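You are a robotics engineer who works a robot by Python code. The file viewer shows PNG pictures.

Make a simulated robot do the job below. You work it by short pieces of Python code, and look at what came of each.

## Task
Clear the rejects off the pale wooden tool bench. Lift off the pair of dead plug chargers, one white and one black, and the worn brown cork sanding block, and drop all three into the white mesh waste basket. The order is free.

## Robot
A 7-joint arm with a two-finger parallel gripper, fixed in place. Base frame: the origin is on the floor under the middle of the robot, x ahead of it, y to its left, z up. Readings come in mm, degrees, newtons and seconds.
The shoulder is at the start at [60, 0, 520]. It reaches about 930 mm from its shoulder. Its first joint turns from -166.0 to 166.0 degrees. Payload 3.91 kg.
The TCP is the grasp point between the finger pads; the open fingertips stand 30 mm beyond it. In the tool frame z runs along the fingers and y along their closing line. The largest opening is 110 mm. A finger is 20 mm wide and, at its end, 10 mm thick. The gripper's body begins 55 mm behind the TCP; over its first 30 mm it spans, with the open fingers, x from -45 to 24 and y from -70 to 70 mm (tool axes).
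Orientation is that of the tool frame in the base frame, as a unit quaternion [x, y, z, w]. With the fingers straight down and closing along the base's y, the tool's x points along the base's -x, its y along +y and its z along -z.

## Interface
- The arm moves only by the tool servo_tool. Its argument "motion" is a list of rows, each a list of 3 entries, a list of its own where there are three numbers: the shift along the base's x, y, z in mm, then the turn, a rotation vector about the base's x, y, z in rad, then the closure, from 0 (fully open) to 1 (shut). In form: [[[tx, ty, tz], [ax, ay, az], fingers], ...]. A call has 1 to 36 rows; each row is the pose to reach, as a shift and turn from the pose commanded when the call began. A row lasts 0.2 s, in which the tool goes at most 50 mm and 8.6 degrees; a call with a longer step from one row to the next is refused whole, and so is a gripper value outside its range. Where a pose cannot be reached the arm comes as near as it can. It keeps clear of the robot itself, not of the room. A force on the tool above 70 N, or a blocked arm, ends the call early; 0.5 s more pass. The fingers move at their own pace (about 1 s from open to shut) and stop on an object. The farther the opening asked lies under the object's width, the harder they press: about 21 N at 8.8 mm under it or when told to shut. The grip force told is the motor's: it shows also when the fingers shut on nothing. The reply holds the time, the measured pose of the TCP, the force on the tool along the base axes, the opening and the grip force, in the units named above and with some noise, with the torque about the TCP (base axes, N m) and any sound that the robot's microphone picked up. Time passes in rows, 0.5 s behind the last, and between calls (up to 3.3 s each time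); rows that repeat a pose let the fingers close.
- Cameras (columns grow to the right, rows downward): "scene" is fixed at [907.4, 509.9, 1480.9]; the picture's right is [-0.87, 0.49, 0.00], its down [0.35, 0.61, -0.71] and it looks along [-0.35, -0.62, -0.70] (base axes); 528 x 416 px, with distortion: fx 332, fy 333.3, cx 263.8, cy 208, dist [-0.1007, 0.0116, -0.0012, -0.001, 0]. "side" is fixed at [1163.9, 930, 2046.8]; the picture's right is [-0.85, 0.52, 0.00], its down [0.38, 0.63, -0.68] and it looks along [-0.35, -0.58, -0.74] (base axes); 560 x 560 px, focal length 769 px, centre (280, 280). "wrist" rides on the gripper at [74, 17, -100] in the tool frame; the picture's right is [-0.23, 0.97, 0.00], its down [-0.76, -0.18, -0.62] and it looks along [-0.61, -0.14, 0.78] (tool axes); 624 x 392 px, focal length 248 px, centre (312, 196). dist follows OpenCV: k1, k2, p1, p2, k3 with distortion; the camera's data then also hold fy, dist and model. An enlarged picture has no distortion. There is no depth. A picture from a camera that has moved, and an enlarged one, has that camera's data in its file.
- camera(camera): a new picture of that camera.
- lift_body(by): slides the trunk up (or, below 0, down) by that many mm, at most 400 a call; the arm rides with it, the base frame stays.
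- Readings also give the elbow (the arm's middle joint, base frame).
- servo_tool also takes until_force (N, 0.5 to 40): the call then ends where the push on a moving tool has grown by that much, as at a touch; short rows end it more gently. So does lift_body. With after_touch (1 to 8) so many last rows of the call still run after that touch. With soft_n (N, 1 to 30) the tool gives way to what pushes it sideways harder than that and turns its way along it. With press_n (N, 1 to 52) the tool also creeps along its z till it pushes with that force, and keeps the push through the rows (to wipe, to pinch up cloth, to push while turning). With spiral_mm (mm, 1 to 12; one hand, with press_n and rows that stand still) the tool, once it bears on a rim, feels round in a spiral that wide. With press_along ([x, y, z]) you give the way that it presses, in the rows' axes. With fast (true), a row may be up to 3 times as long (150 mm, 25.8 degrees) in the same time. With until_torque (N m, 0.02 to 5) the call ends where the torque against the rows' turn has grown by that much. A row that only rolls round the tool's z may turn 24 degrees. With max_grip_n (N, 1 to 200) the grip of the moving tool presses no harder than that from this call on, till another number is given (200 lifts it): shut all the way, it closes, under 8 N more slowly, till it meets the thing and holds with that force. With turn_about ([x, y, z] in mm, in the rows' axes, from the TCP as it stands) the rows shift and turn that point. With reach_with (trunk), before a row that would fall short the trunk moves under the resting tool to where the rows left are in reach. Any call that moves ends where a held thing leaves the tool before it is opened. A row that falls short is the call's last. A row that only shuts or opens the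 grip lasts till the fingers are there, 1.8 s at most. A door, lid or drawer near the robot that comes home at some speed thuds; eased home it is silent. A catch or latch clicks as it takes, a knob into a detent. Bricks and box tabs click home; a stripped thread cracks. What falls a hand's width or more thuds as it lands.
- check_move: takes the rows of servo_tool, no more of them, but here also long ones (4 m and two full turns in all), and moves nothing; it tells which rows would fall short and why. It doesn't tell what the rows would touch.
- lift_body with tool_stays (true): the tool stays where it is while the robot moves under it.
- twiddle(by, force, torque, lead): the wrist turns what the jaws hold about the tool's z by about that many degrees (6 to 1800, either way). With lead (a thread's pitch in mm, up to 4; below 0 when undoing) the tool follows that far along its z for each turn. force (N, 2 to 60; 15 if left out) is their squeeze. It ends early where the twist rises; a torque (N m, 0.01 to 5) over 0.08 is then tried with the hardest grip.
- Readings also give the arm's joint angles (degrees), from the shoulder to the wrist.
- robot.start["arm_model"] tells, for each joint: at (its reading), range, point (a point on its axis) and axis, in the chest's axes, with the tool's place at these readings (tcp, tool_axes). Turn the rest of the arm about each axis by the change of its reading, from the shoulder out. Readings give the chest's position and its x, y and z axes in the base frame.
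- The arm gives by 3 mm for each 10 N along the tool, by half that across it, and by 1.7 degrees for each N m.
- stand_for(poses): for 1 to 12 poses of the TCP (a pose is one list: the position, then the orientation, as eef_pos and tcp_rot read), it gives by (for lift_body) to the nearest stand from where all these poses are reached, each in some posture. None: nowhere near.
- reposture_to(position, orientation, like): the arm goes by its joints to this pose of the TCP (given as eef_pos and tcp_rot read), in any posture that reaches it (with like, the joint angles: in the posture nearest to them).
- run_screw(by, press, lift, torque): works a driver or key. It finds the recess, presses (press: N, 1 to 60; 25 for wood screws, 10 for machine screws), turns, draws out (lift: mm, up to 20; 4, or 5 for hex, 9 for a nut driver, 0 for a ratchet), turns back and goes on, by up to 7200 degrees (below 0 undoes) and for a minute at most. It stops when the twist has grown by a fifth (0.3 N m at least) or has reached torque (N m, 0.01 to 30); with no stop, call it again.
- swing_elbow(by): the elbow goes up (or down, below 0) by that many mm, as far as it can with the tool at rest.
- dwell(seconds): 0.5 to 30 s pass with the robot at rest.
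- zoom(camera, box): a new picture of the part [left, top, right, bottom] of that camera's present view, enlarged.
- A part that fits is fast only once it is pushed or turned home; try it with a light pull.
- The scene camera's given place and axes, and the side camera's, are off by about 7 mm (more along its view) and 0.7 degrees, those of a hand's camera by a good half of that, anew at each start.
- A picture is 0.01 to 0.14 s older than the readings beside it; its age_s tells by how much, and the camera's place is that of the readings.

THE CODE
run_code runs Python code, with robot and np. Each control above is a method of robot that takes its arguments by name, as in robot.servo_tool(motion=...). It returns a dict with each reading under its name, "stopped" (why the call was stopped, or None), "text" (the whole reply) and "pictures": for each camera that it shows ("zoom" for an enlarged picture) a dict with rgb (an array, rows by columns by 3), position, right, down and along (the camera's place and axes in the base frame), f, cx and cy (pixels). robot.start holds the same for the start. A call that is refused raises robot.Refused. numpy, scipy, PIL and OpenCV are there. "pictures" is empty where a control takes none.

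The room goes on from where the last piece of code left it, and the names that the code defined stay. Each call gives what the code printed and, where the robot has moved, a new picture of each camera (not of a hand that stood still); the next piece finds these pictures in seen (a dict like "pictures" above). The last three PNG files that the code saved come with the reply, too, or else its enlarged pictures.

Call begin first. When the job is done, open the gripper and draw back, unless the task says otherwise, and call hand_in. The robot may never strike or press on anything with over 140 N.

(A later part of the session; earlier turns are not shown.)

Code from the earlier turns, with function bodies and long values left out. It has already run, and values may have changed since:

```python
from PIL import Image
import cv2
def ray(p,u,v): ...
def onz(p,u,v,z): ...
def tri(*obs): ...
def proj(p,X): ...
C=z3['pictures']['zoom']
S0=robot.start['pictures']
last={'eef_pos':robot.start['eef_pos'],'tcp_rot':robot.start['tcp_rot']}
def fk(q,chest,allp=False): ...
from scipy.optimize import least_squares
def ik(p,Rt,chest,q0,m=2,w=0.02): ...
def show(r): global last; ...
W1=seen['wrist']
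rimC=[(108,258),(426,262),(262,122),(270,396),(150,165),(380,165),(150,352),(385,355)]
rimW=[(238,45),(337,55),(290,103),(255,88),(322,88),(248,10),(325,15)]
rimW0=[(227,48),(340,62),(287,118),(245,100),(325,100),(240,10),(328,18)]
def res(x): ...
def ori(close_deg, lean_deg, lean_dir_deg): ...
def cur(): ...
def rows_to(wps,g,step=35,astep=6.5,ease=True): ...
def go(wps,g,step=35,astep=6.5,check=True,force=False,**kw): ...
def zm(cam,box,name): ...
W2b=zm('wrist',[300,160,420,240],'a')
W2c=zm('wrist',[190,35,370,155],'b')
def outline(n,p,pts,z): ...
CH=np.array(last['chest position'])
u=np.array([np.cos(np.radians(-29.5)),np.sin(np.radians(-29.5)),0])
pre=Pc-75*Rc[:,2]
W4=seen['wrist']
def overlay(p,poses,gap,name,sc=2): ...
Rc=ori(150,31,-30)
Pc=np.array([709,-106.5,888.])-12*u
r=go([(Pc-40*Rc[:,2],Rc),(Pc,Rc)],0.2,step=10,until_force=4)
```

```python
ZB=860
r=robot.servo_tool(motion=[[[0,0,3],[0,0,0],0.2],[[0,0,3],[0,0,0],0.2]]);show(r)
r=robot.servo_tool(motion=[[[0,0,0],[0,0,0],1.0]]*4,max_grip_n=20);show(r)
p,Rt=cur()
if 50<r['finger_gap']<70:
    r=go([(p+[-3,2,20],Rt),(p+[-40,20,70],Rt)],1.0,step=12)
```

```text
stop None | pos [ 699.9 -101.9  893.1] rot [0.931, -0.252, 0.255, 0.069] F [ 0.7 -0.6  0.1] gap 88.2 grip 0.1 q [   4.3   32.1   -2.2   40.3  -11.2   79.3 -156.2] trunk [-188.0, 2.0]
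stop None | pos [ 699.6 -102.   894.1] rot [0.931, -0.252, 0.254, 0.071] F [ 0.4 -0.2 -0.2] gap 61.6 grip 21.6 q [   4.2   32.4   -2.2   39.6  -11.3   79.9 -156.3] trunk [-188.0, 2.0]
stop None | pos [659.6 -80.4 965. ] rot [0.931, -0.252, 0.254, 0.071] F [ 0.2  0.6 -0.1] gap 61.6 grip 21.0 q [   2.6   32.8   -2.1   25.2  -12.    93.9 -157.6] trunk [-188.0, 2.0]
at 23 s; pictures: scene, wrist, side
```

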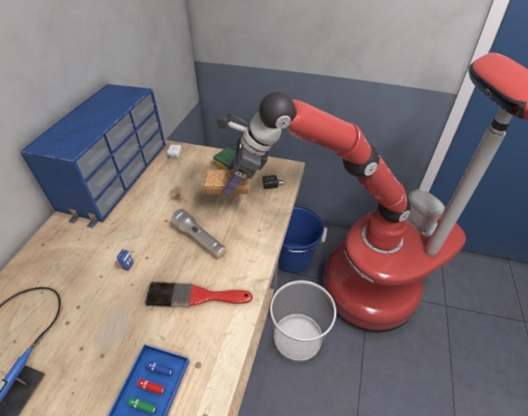

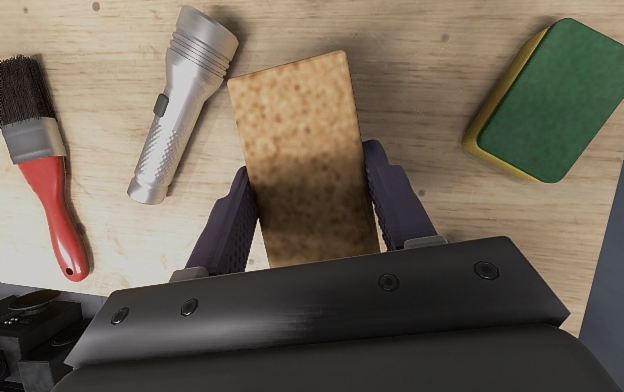

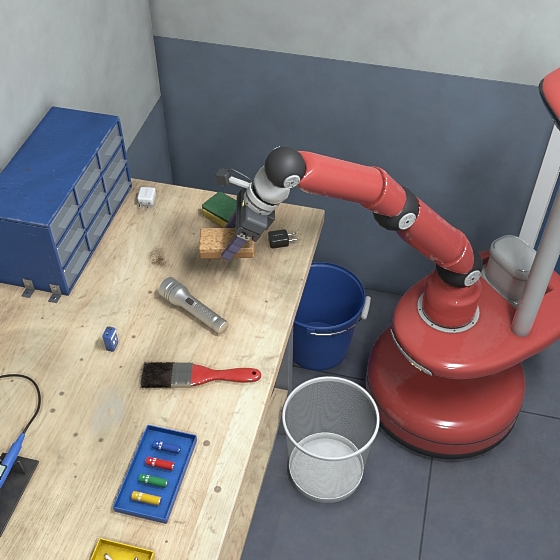

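```python
r=go([([560,0,975],ori(145,22,-20)),([430,125,945],ori(120,3,0))],1.0,step=25,astep=4)
if r: r=go([([420,125,900],ori(0,0,0))],1.0,astep=6)
```

```text
stop stopped in row 6: the held thing left the tool; the commanded pose is now the measured one | pos [589.4 -24.5 971.5] rot [0.936, -0.278, 0.215, 0.024] F [-0.1 -0.3  0.7] gap 0.1 grip 15.1 q [  -1.2   17.8   -0.3   47.2   -9.7   91.9 -148.2] trunk [-188.0, 2.0]
stop None | pos [419.2 124.7 899.6] rot [0.002, 1.0, 0.001, 0.001] F [-0.4  0.1  0. ] gap 0.1 grip 14.8 q [-24.4   1.1  -5.6  78.6   0.2 100.1  19.2] trunk [-188.0, 2.0]
at 29 s; pictures: scene, wrist, side
```

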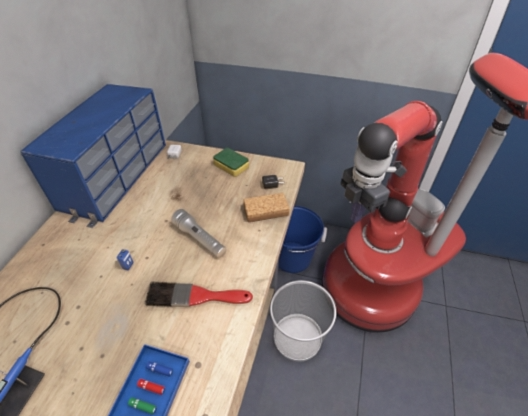

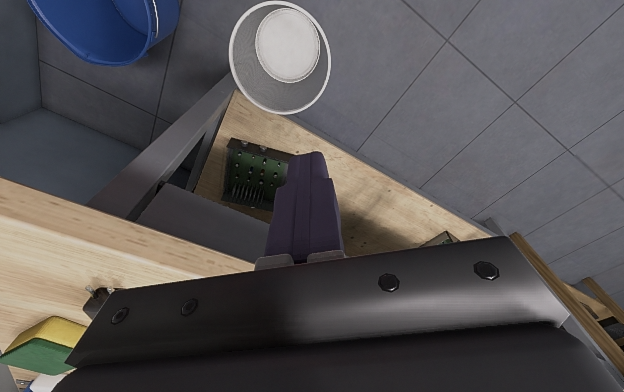

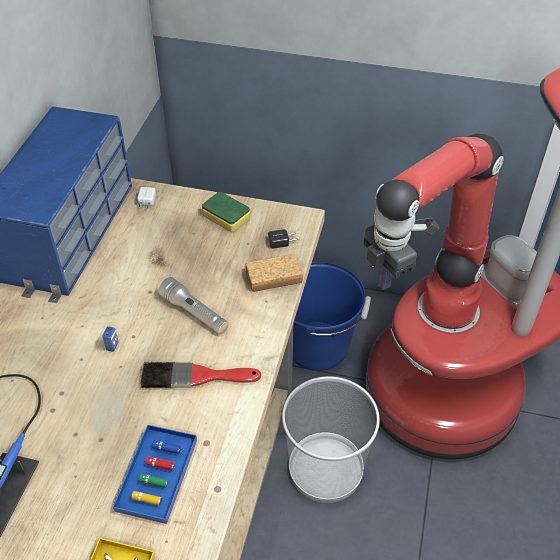

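```python
A2=zm('side',[120,160,330,350],'a')
A3=zm('side',[230,215,330,315],'b')
B2=zm('scene',[225,165,305,235],'c')
print(r['text'])
```

```text
clock: 29.4
eef_pos: [419.2, 124.7, 899.6]
tcp_rot: [0.002, 1.0, 0.001, 0.001]
ft_force: [-0.4, 0.1, 0.0]
ft_torque: [-0.01, -0.01, -0.01]
finger_gap: 0.1
grasp_force: 14.8
joint angles: [-24.4, 1.1, -5.6, 78.6, 0.2, 100.1, 19.2]
elbow: [101.9, 12.8, 1006.5]
joints allow a turn about the tool's z of: [150.0, -190.0]
trunk travel left (down, up): [-188.0, 2.0]
chest position: [-0.8, 1.4, 633.1]
chest axes: [[1.0, 0.0, -0.001], [0.0, 1.0, -0.0015], [0.001, 0.0015, 1.0]]
at 29 s; pictures: a.png, b.png, c.png
```

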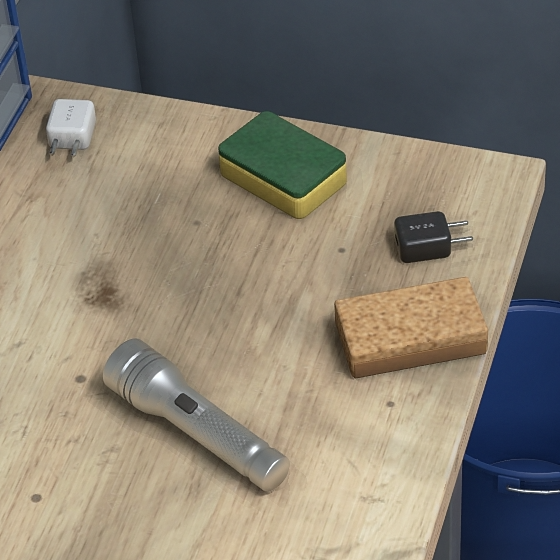

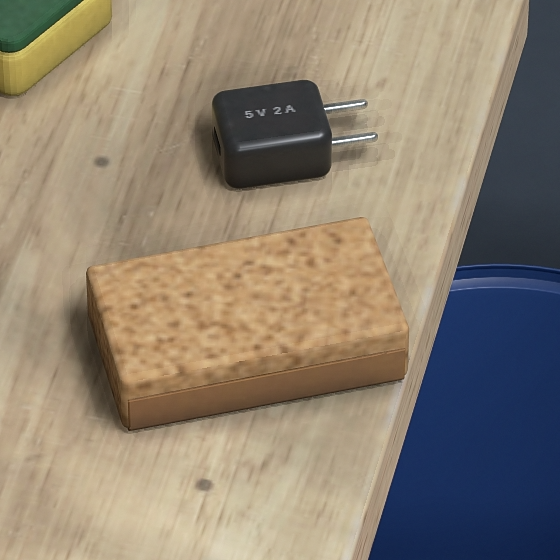

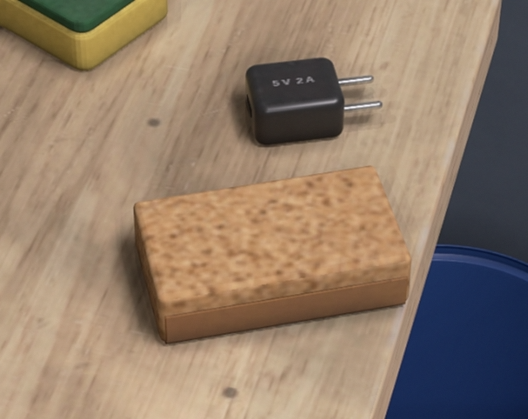

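```python
P=outline('cork',A2,[(334,301),(469,277),(487,337),(352,362)],880)
cc=P.mean(0)+np.array([709-716.2,-106.5+101.5,0]);print(cc)
CH=np.array(last['chest position'])
for lean in (5,10,15,20):
    for z in (893,960):print(lean,z,ik(np.array([cc[0],cc[1],z]),ori(-21,lean,-21),CH,np.array(last['joint angles'])))
r=go([([430,115,955],ori(-5,6,-10)),([cc[0]-15,cc[1]+6,965],ori(-21,15,-21))],0.15,step=25,max_grip_n=200)
```

```text
cork [[646.0, -64.0], [541.0, -32.0], [563.0, 31.0], [666.0, -1.0]] mean [604.  -16.5 880. ]
    110.0 162.7
    66.4 70.1
    107.2 -17.2
    66.7 -107.6
[596.8 -21.5 880. ]
5 893 (array([ -3.6,  28.1, -11.2,  42.8,   4. , 104.7,  16.1]), np.float64(0.012974816641820788), np.float64(0.0014912268933577352))
5 960 (array([  0.5,  30.4,  -3.3,  28.9,   0.1, 113. ,  17.8]), np.float64(19.844737098266723), np.float64(3.0635093301910565))
10 893 (array([ -6. ,  23.9, -12.8,  50.3,   2.3,  96.8,  16.2]), np.float64(0.007915986876149922), np.float64(0.0008909889928582239))
10 960 (array([ -0.8,  31.9,  -5.9,  24.6,   0.1, 113. ,  17.1]), np.float64(8.039968710577234), np.float64(1.1655772887165499))
15 893 (array([ -8.4,  20.1, -13.9,  56.8,   0.3,  89.3,  16.9]), np.float64(0.004817921719077029), np.float64(0.0004566486419317791))
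15 960 (array([ -3.3,  29.7, -10.6,  28.1,   1.2, 108.2,  16.3]), np.float64(0.03249696092614734), np.float64(0.003740784309467084))
20 893 (array([-10.6,  16.6, -14.7,  62.8,  -2.1,  82.1,  18.1]), np.float64(0.002744948928940329), np.float64(0.00010113901641753863))
20 960 (array([ -6.8,  23.4, -13. ,  40.3,  -0.6,  97.8,  16.5]), np.float64(0.013215622098008271), np.float64(0.001536802181767374))
stop None | pos [582.7 -17.2 964.7] rot [0.18, 0.975, -0.021, 0.127] F [ 0.3  0.2 -0.3] gap 93.7 grip 0.1 q [ -6.2  25.  -14.2  35.1   2.5 106.1  15.9] trunk [-188.0, 2.0]
at 32 s; pictures: scene, wrist, side
```

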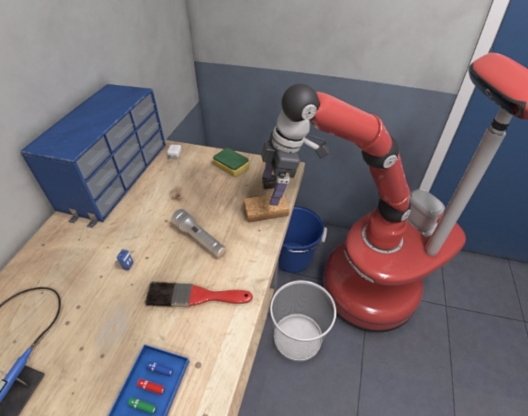

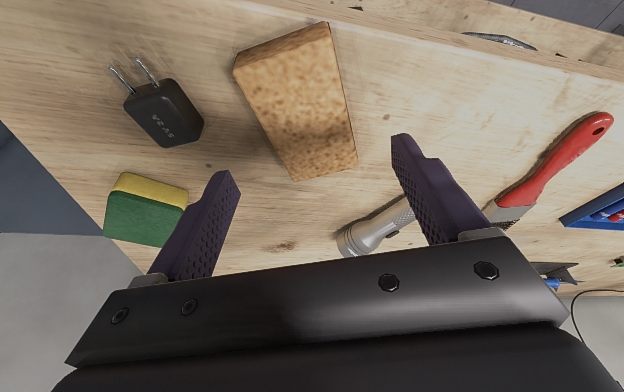

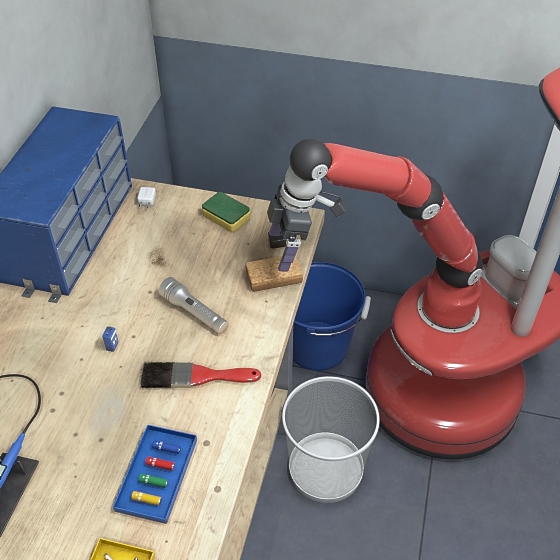

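```python
W5=seen['wrist']
P=outline('cork',W5,[(233,72),(330,34),(358,164),(294,182)],890)
W5b=zm('wrist',[90,40,230,165],'a')
print(tri((W5,358,164),(A2,352,362)),tri((W5,294,182),(A2,334,301)))
cc2=P.mean(0)
Rc=ori(-18,5,-18);u=np.array([np.cos(np.radians(-18)),np.sin(np.radians(-18)),0])
Pc=np.array([cc2[0],cc2[1],893])-2*u
overlay(W5,[cur(),(Pc,Rc)],93.7,'o')
```

```text
cork [[537.0, -38.0], [553.0, 20.0], [655.0, -11.0], [641.0, -70.0]] mean [596.6 -24.9 890. ]
    60.3 74.8
    106.9 -16.8
    60.9 -104.1
    108.1 162.9
(array([664.8,  -9.9, 876.9]), [5.3, 5.3]) (array([645.4, -70. , 881.3]), [5.1, 5.1])
at 32 s; pictures: a.png, o.png
```

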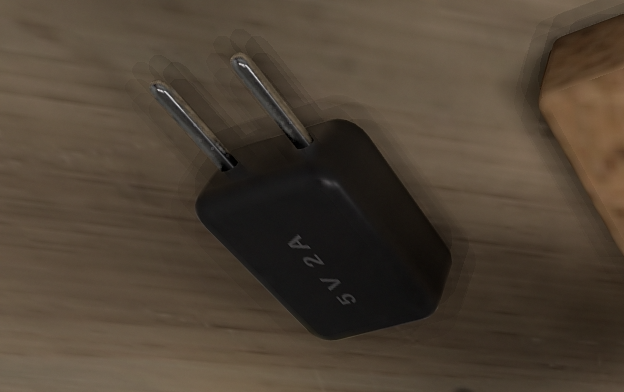

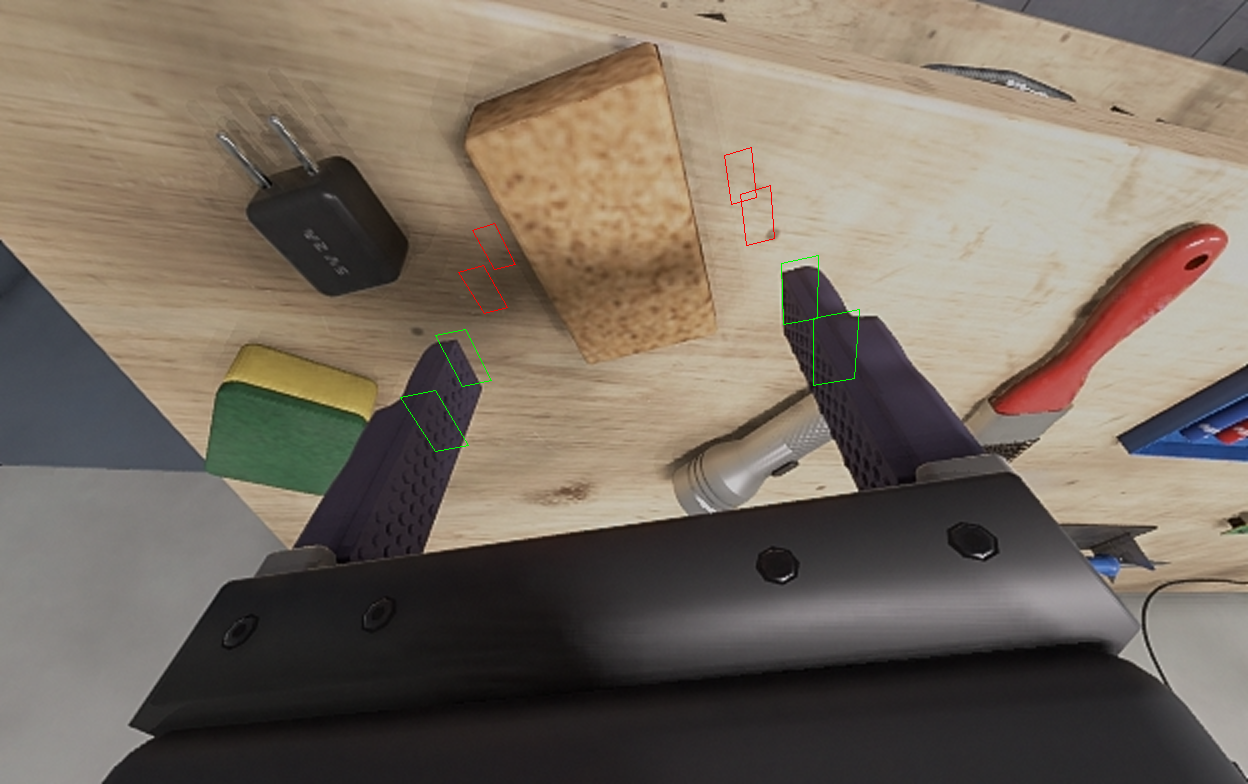

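```python
Rc=ori(-17,4,-17)
Pc=np.array([595.5,-23.5,892.5])
r=go([(Pc+[-4,1,45],ori(-17,9,-17))],0.2,step=15,astep=3)
r=go([(Pc+[-1,0,15],Rc),(Pc,Rc)],0.2,step=8,astep=2,until_force=4)
```

```text
stop None | pos [590.  -20.7 937.2] rot [0.148, 0.985, -0.015, 0.082] F [-0.8 -0.6 -0.1] gap 87.8 grip 0.0 q [ -4.1  27.7 -12.9  35.1   4.3 108.2  11.9] trunk [-188.0, 2.0]
stop None | pos [597.6 -22.9 893.9] rot [0.149, 0.988, -0.005, 0.032] F [ 0.   0.4 -0.7] gap 87.8 grip 0.0 q [ -3.3  28.6 -12.2  41.4   5.5 106.7  11.7] trunk [-188.0, 2.0]
at 35 s; pictures: scene, wrist, side
```

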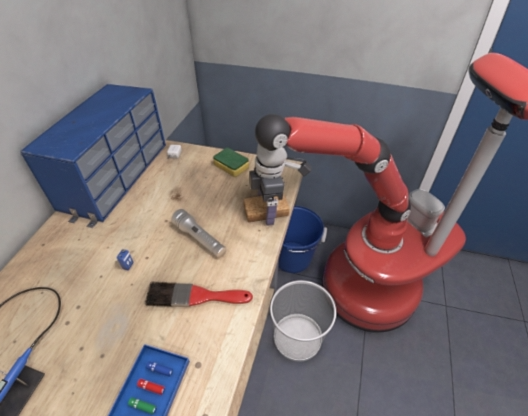

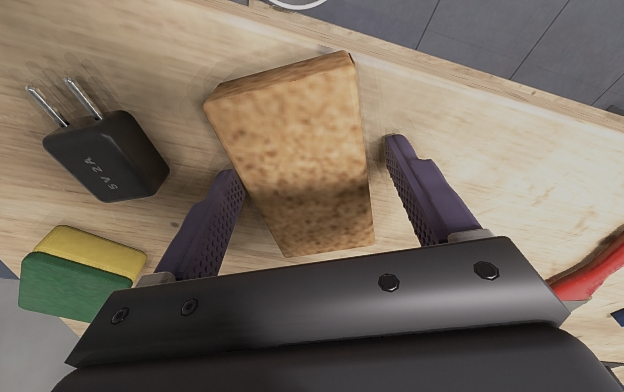

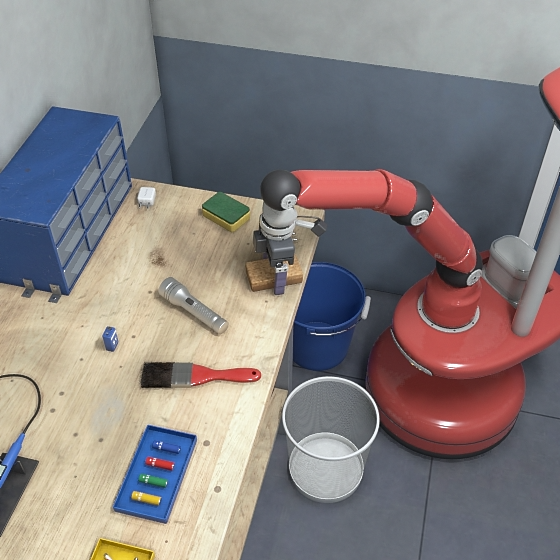

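```python
r=robot.servo_tool(motion=[[[-1.5,0,-2],[0,0,0],0.2]]*2,until_force=4);show(r)
r=robot.servo_tool(motion=[[[0,0,0],[0,0,0],1.0]]*4);show(r)
r=robot.servo_tool(motion=[[[0,0,5*i],[0,0,0],1.0] for i in range(1,5)]);show(r)
a=robot.camera(camera='wrist')['pictures']['wrist']
r=robot.dwell(seconds=4);show(r)
b=robot.camera(camera='wrist')['pictures']['wrist']
Image.fromarray(np.hstack([a['rgb'][20:290,170:450],b['rgb'][20:290,170:450]])).save('a.png')
zm('side',[230,215,330,315],'b');
```

```text
stop None | pos [595.4 -23.8 891.1] rot [0.149, 0.988, -0.005, 0.032] F [ 1.   1.3 -0.2] gap 87.8 grip 0.1 q [ -3.5  27.8 -12.3  43.2   5.3 105.7  11.6] trunk [-188.0, 2.0]
stop None | pos [595.7 -23.6 891.2] rot [0.15, 0.988, -0.004, 0.032] F [-0.3  0.5  2.5] gap 61.4 grip 20.9 q [ -3.4  28.  -12.2  42.9   5.5 105.9  11.6] trunk [-188.0, 2.0]
stop None | pos [594.7 -23.9 910.6] rot [0.149, 0.988, -0.002, 0.033] F [-0.2 -0.2 -0.2] gap 61.4 grip 21.1 q [ -2.2  30.7 -12.   34.4   6.3 111.4  11.8] trunk [-188.0, 2.0]
stop None | pos [594.5 -23.9 910.4] rot [0.149, 0.988, -0.003, 0.033] F [0.7 0.  0.1] gap 61.4 grip 20.3 q [ -2.2  30.7 -12.   34.5   6.2 111.4  11.8] trunk [-188.0, 2.0]
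at 43 s; pictures: scene, wrist, side, a.png, b.png
```

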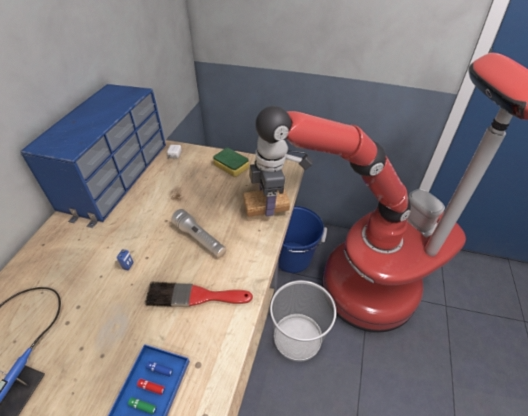

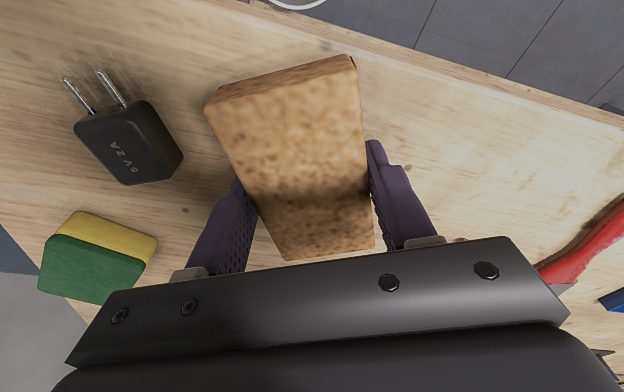

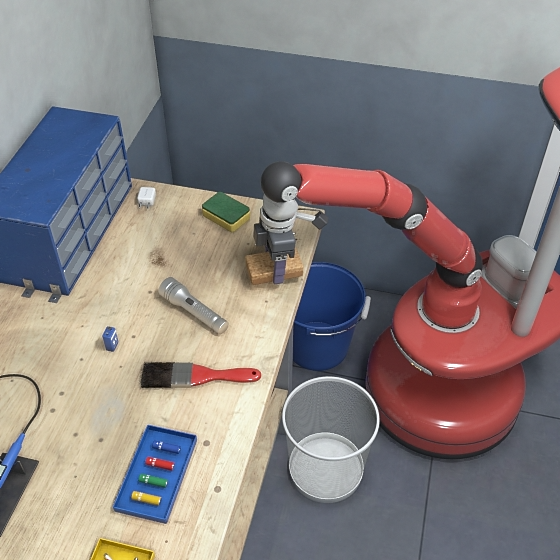

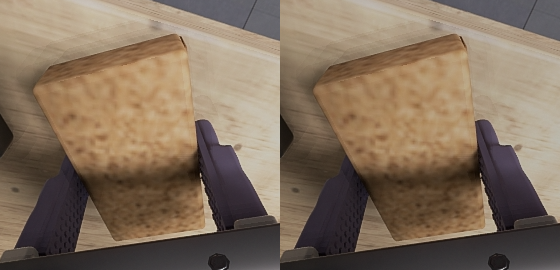

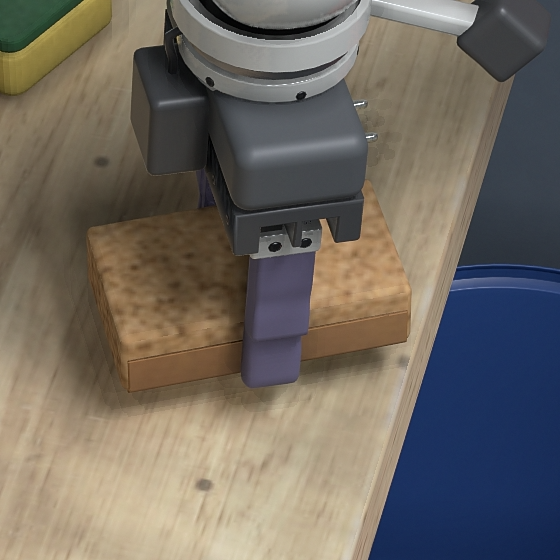

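```python
Rd=ori(-17,0,0)
r=go([([560,5,925],ori(-17,6,-17)),([412,72,920],Rd)],1.0,step=14,astep=2)
if r and not r['stopped']:
    r=go([([412,72,600],Rd)],1.0,step=18)
```

```text
stop None | pos [413.3  72.1 920.2] rot [0.151, 0.989, -0.001, 0.0] F [ 0.6 -0.8  0.2] gap 61.4 grip 20.1 q [-18.2  -0.9  -6.7  77.3  -0.1 103.6  28.6] trunk [-188.0, 2.0]
stop None | pos [412.1  72.8 601.4] rot [0.146, 0.989, -0.001, -0.001] F [-0.1 -0.1 -0.5] gap 61.4 grip 20.7 q [-16.9   5.   -5.5 125.5   0.6  49.6  27.7] trunk [-188.0, 2.0]
at 51 s; pictures: scene, wrist, side
```

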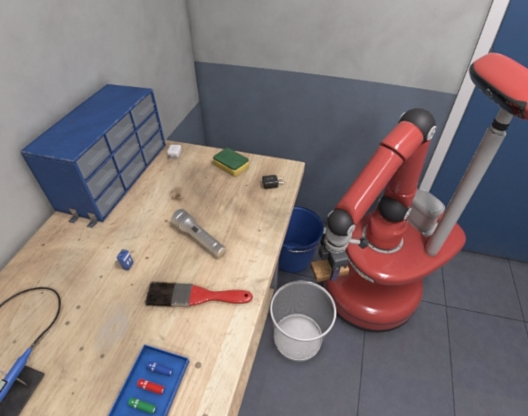

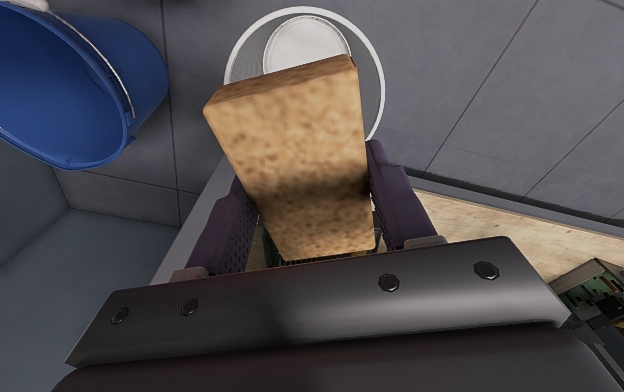

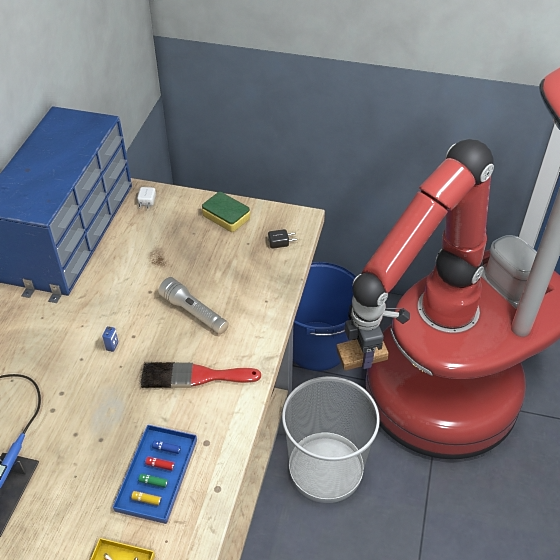

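```python
W6=seen['wrist']
rim6=[(224,80),(232,46),(260,18),(303,6),(345,16),(375,48),(385,90),(378,122)]
def res(x):
    o=[]
    for p,pts,wt in((C,rimC,.4),(W1,rimW,.6),(S0['wrist'],rimW0,.6),(W6,rim6,1)):
        for uv in pts:o.append(wt*(np.linalg.norm(onz(p,*uv,x[2])[:2]-x[:2])-x[3]))
    return np.array(o)
s=least_squares(res,[450,26,260,120]);print(s.x,res(s.x))
def circ(p,pts,z):
    P=np.array([onz(p,*uv,z)[:2] for uv in pts]);s=least_squares(lambda x:np.linalg.norm(P-x[:2],axis=1)-x[2],[450,26,120]);return s.x
for z in (240,270,300):
    print(z,circ(C,rimC,z),circ(W1,rimW,z),circ(S0['wrist'],rimW0,z),circ(W6,rim6,z))
print(robot.check_move(motion=rows_to([([425,55,450],Rd),([450,32,350],Rd),([450,32,210],Rd)],1))['text'])
CH=np.array(last['chest position']);q=np.array(last['joint angles'])
for p in ([425,55,450],[450,32,350],[450,32,210]):
    q,e,a=ik(np.array(p),Rd,CH,q);pts=fk(q,CH,True)[2];print(q,round(e,1),pts[3],pts[4],pts[5])
```

```text
[460.4  28.5 267.2 134.5] [-3.2 -0.1 -3.4  0.3 -5.  -1.1 -0.3  0.7  0.4 -0.2 -0.9  1.4 -2.5  0.1
 -2.4 -1.4  0.3  1.9  3.1  0.7 -2.1 -0.7  1.6  3.2 -0.2 -1.5  0.7  1.
  0.8  0.5]
240 [449.   21.4 132.6] [463.6  23.  138.2] [468.4  23.8 140.1] [468.5  21.8 144.7]
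270 [460.8  36.5 130.4] [459.8  26.7 133. ] [463.7  28.1 134. ] [460.5  27.6 135.3]
300 [472.7  51.6 128.2] [456.   30.3 127.9] [459.1  32.4 128. ] [452.5  33.4 125.8]
every row is in reach
[-11.5  25.5  -3.  130.8   3.   23.8  23. ] 0.0 [251.9  34.9 955.9] [330.6  45.1 870. ] [425.  55. 655.]
[ -5.7  42.5  -0.9 125.3   2.4  12.3  19.7] 0.0 [339.7  25.2 884.7] [400.1  29.6 784.6] [450.  32. 555.]
[ -5.   64.6  -0.1 115.6   2.3  -0.2  19.6] 0.0 [413.3  28.8 760.7] [450.7  32.  650. ] [450.  32. 415.]
at 51 s; pictures: scene, wrist, side
```

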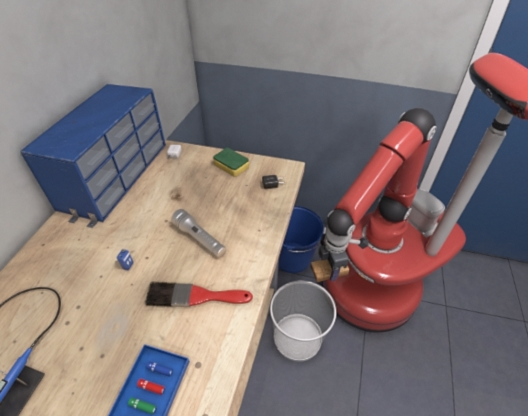

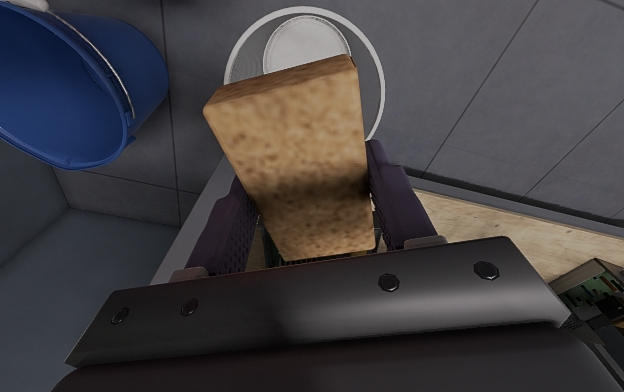

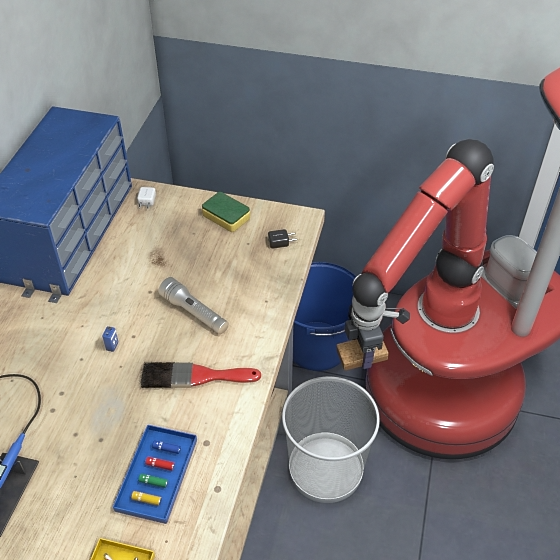

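```python
Rd2=ori(-17,7,-45)
r=go([([422,62,460],Rd2),([449,39,345],Rd2)],1.0,step=16,astep=2)
if r and not r['stopped']:
    r=robot.lift_body(by=-112,until_force=5);show(r)
```

```text
stop None | pos [448.5  37.7 341.8] rot [0.145, 0.988, -0.032, 0.049] F [ 0.2  0.  -0.3] gap 61.4 grip 21.0 q [-14.9  42.7  -7.5 128.4  -1.9   4.8  28.2] trunk [-188.0, 2.0]
stop None | pos [449.3  38.  231.9] rot [0.145, 0.988, -0.032, 0.048] F [ 0.5  0.8 -0.6] gap 61.4 grip 20.8 q [-15.5  43.1  -8.1 128.3   3.1   4.7  23.4] trunk [-76.0, 114.0]
at 62 s; pictures: scene, wrist, side
```

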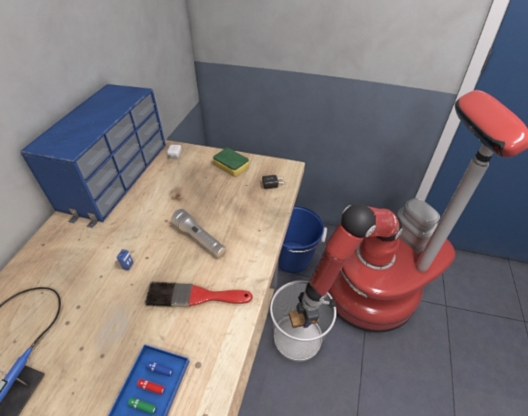

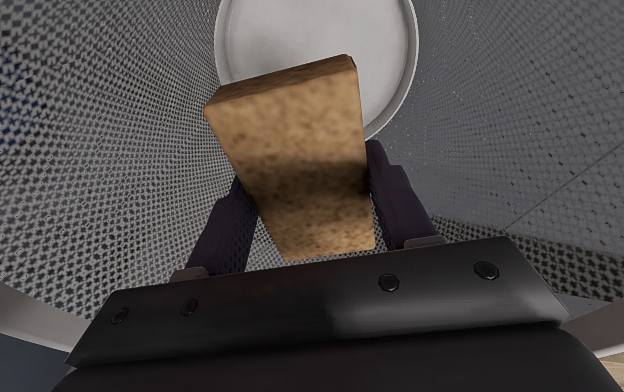

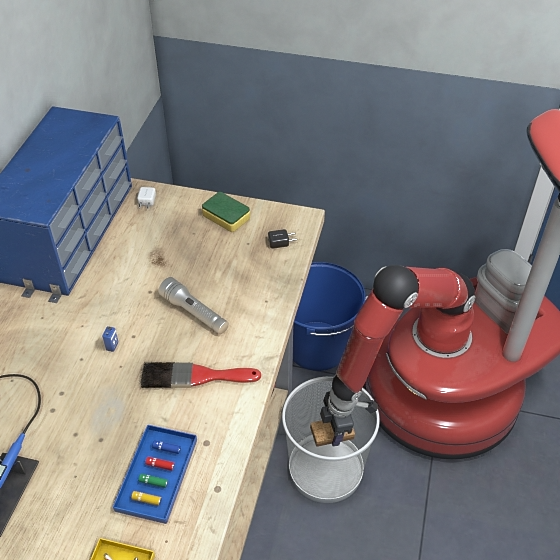

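```python
r=robot.servo_tool(motion=[[[0,0,0],[0,0,0],0.15]]*5);show(r);print(r['text'].splitlines()[-3:])
Image.fromarray(robot.camera(camera='wrist')['pictures']['wrist']['rgb']).save('a.png')
r=robot.lift_body(by=112);show(r)
r=go([([422,62,460],Rd2),([412,72,600],Rd),([412,72,930],Rd)],0.15,step=28,astep=3)
```

```text
stop None | pos [449.6  38.2 232.2] rot [0.146, 0.988, -0.034, 0.048] F [-0.2  0.6  0. ] gap 93.4 grip 0.0 q [-15.6  43.1  -8.2 128.2   3.1   4.8  23.4] trunk [-76.0, 114.0]
['chest position: [2.5, 0.5, 522.6]', 'chest axes: [[1.0, 0.0, -0.0024], [0.0, 1.0, -0.0016], [0.0024, 0.0016, 1.0]]', 'heard: thud']
stop None | pos [448.9  38.7 342.7] rot [0.146, 0.988, -0.034, 0.048] F [-0.2 -0.2  0.1] gap 93.4 grip 0.0 q [-15.4  42.8  -8.  128.3   1.5   4.9  24.9] trunk [-188.0, 2.0]
stop None | pos [412.6  71.5 930.3] rot [0.145, 0.989, -0.002, 0.0] F [-0.8 -0.1 -0.6] gap 93.4 grip 0.1 q [-22.6  -0.4 -10.9  75.1  -0.2 105.4  28.4] trunk [-188.0, 2.0]
at 71 s; pictures: scene, wrist, side, a.png
```

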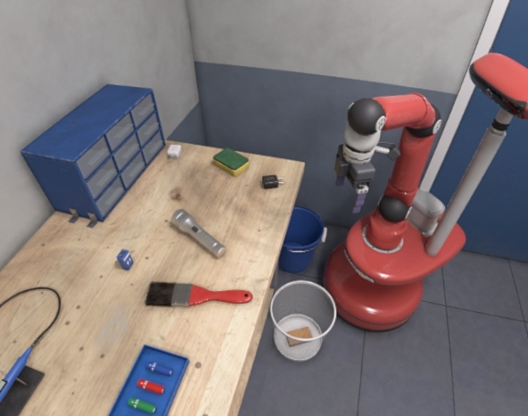

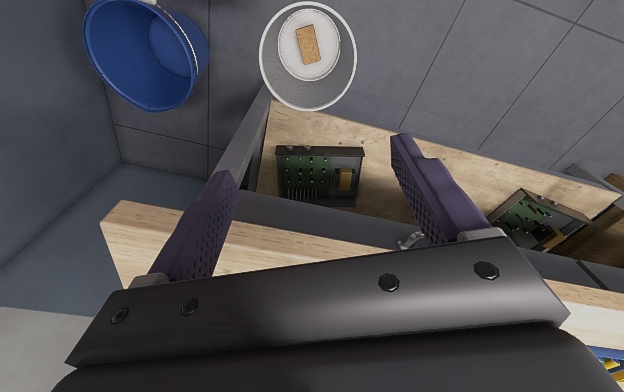

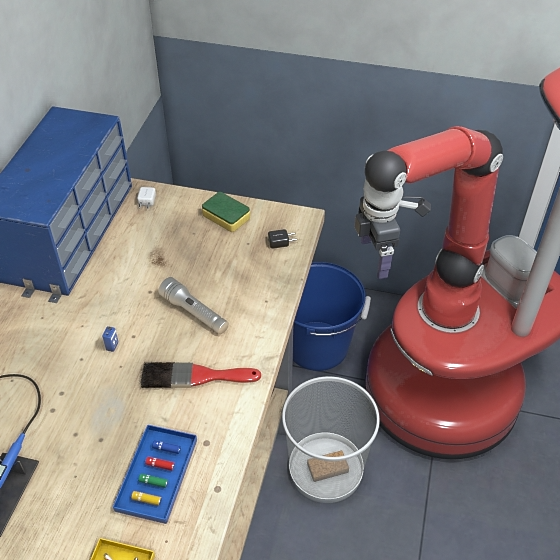

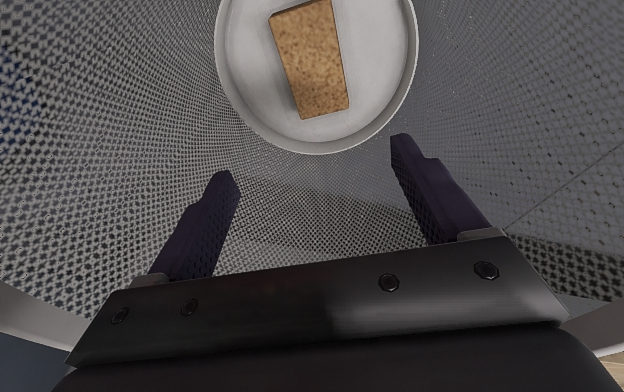

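```python
print(tri((W2b,416,323),(W5b,155,84)),tri((W2b,341,349),(W5b,234,55)),tri((W2b,311,184),(W5b,320,272)))
P=outline('blk top',W2b,[(232,137),(339,96),(391,232),(283,275)],884)
print(onz(W5b,320,272,884),onz(W2b,311,184,884))
Pb=np.array([532,-104,893.])
Rb=ori(-21,3,-21)
r=go([([450,20,950],ori(-19,6,-21)),(Pb+[-8,3,52],ori(-21,7,-21))],0.35,step=25,astep=3)
```

```text
(array([494.2, -98.5, 883.1]), [1.0, 1.0]) (array([500.3, -81.1, 883.4]), [0.5, 0.5]) (array([ 533.8, -103.1,  894.9]), [0.6, 0.6])
blk top [[555.0, -96.0], [545.0, -121.0], [513.0, -109.0], [522.0, -83.0]] mean [ 534.  -102.1  884. ]
    27.6 -111.6
    34.7 158.5
    27.7 71.0
    36.0 -21.6
[ 537.2 -113.3  884. ] [ 534.  -102.4  884. ]
stop None | pos [ 523.2 -101.5  947.1] rot [0.182, 0.982, -0.011, 0.059] F [ 0.4  0.4 -0.3] gap 71.3 grip 0.1 q [ -1.1  17.9 -21.9  49.5   6.8 106.7   3.9] trunk [-188.0, 2.0]
at 73 s; pictures: scene, wrist, side
```

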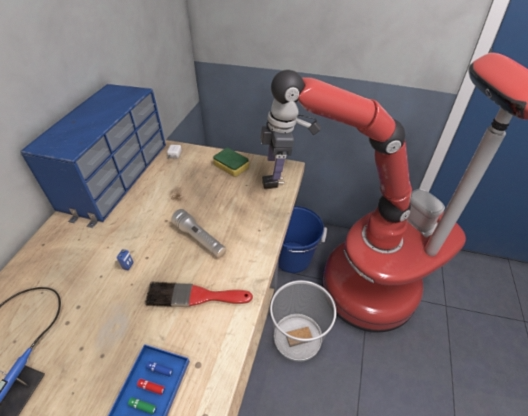

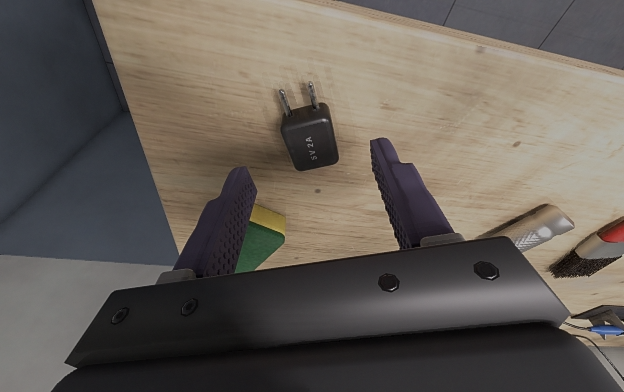

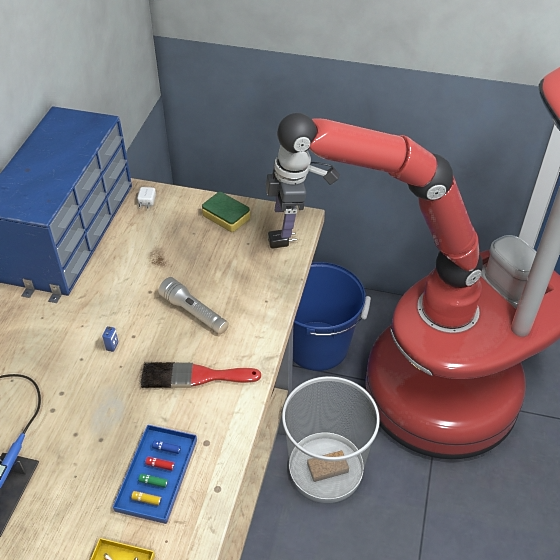

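```python
W7=seen['wrist']
W7b=zm('wrist',[240,70,380,185],'a')
print(onz(W7,311,148,886),tri((W7,311,148),(W5b,320,272),(W2b,311,184)))
Pb=np.array([534,-106,893.])
overlay(W7,[cur(),(Pb,Rb)],71.3,'o')
r=go([(Pb+[-1,0,20],Rb),(Pb,Rb)],0.35,step=8,astep=2,until_force=4)
```

```text
[ 537.1 -110.4  886. ] (array([ 533.4, -104.9,  894.1]), [2.7, 1.5, 1.7])
stop None | pos [ 534.  -105.5  891.9] rot [0.185, 0.982, -0.004, 0.03] F [-0.2  0.5 -0.1] gap 71.3 grip 0.1 q [ -1.8  17.5 -21.5  59.9   6.5 100.2   4.1] trunk [-188.0, 2.0]
at 76 s; pictures: scene, wrist, side, a.png, o.png
```

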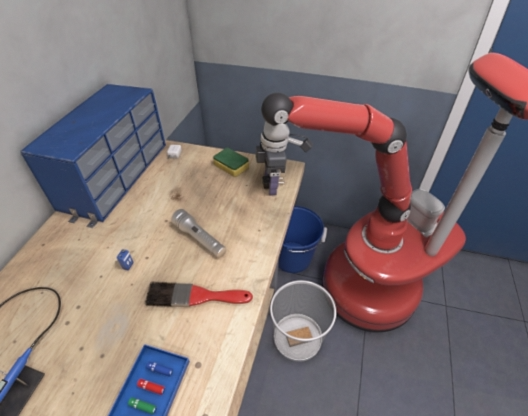

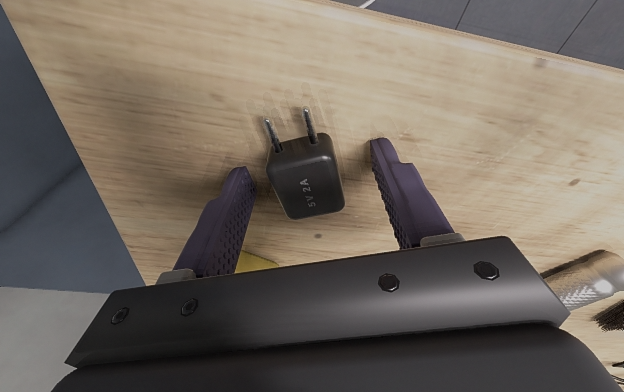

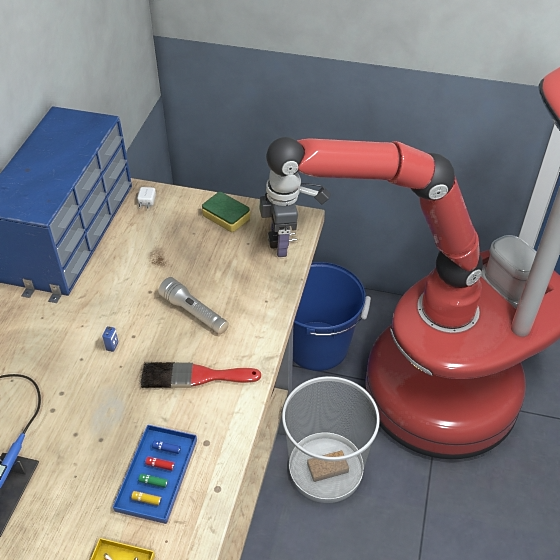

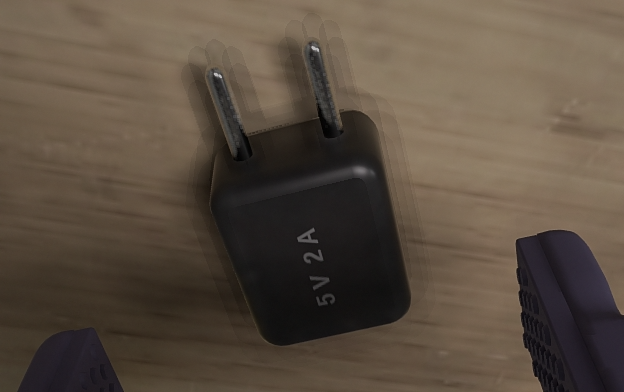

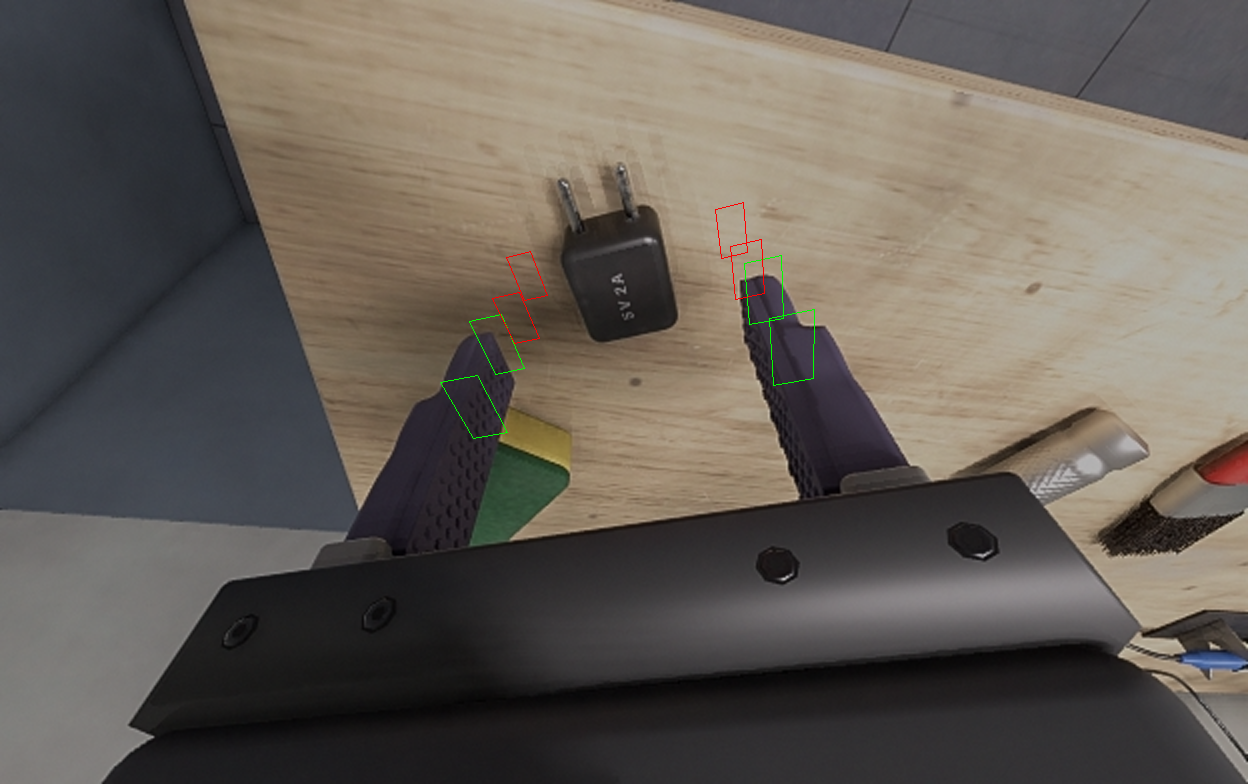

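```python
r=robot.servo_tool(motion=[[[-1.5,-1.5,0],[0,0,0],0.35]]*2);show(r)
r=robot.servo_tool(motion=[[[0,0,0],[0,0,0],1.0]]*4);show(r)
r=robot.servo_tool(motion=[[[0,0,6*i],[0,0,0],1.0] for i in range(1,5)]);show(r)
zm('side',[230,190,330,290],'b');
```

```text
stop None | pos [ 531.9 -107.3  891.7] rot [0.185, 0.982, -0.004, 0.03] F [-0.5 -0.4  0.4] gap 71.3 grip 0.0 q [ -1.7  17.2 -21.5  60.3   6.4 100.1   4. ] trunk [-188.0, 2.0]
stop None | pos [ 532.2 -107.6  892.1] rot [0.186, 0.982, -0.005, 0.028] F [ 0.  -0.3  2.3] gap 35.0 grip 21.2 q [ -1.6  17.4 -21.5  60.    6.4 100.3   3.9] trunk [-188.0, 2.0]
stop None | pos [ 531.6 -108.5  915.4] rot [0.186, 0.982, -0.005, 0.028] F [-0.1  0.1 -0.1] gap 35.0 grip 20.7 q [ -0.3  19.4 -21.5  52.8   7.2 105.6   3.7] trunk [-188.0, 2.0]
at 79 s; pictures: scene, wrist, side, b.png
```

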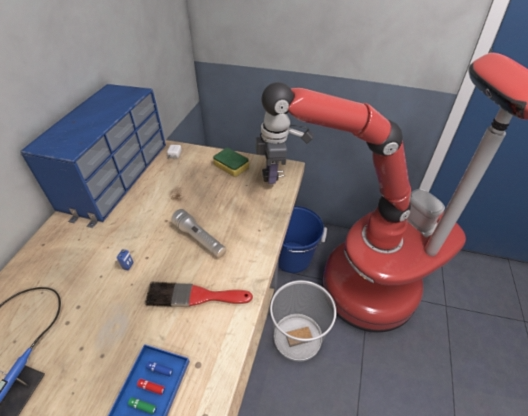

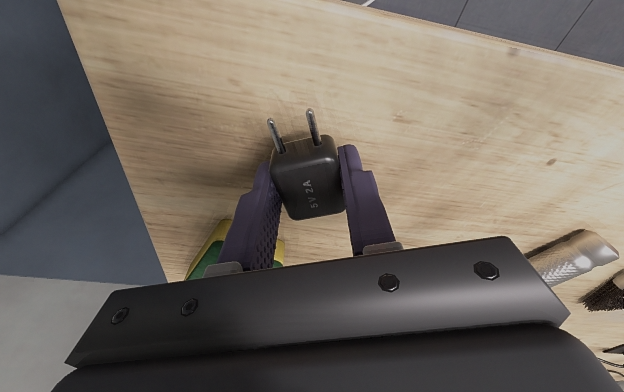

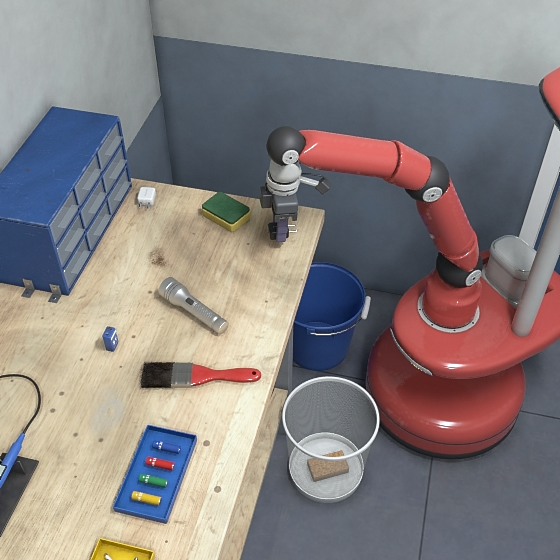

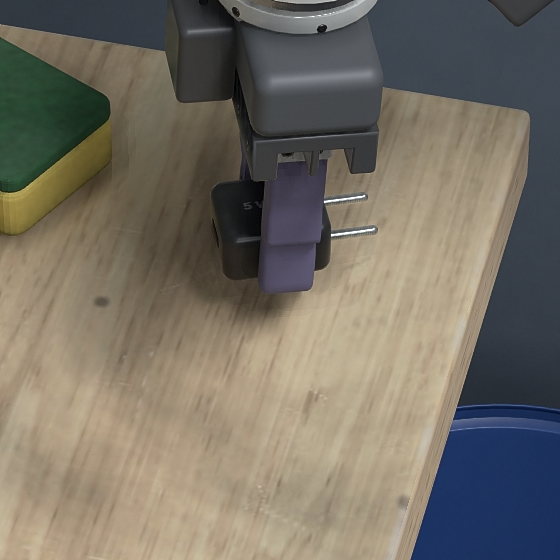

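```python
def ok(r):return r is not None and not r['stopped']
r=go([([490,-20,922],Rd),([412,72,915],Rd)],1.0,step=14,astep=2)
if ok(r): r=go([([412,72,600],Rd)],1.0,step=18)
if ok(r): r=go([([422,62,460],Rd2),([449,39,345],Rd2)],1.0,step=16,astep=2)
print(last['elbow'])
if ok(r):
    r=robot.lift_body(by=-112,until_force=5);show(r)
```

```text
stop None | pos [412.5  75.7 915.7] rot [0.147, 0.989, 0.0, -0.001] F [ 0.6  0.4 -1.7] gap 35.1 grip 21.1 q [-21.4  -1.1  -9.3  78.3  -0.2 102.8  29.1] trunk [-188.0, 2.0]
stop None | pos [412.6  69.7 598.5] rot [0.147, 0.989, 0.0, -0.001] F [-0.3  1.1 -0.1] gap 35.1 grip 20.7 q [-19.2   5.3  -8.5 125.7   1.1  49.1  26.9] trunk [-188.0, 2.0]
stop None | pos [451.5  37.9 344.9] rot [0.148, 0.987, -0.035, 0.05] F [-0.2  0.9 -1.2] gap 35.1 grip 21.2 q [-15.6  42.6  -8.1 128.2  -0.9   5.1  27.7] trunk [-188.0, 2.0]
[332.8, 71.0, 885.2]
stop None | pos [449.1  38.1 233.6] rot [0.148, 0.987, -0.035, 0.05] F [ 0.2 -0.6 -0.3] gap 35.1 grip 20.6 q [-15.7  42.6  -8.2 128.2  -0.1   5.1  26.9] trunk [-76.0, 114.0]
at 98 s; pictures: scene, wrist, side
```

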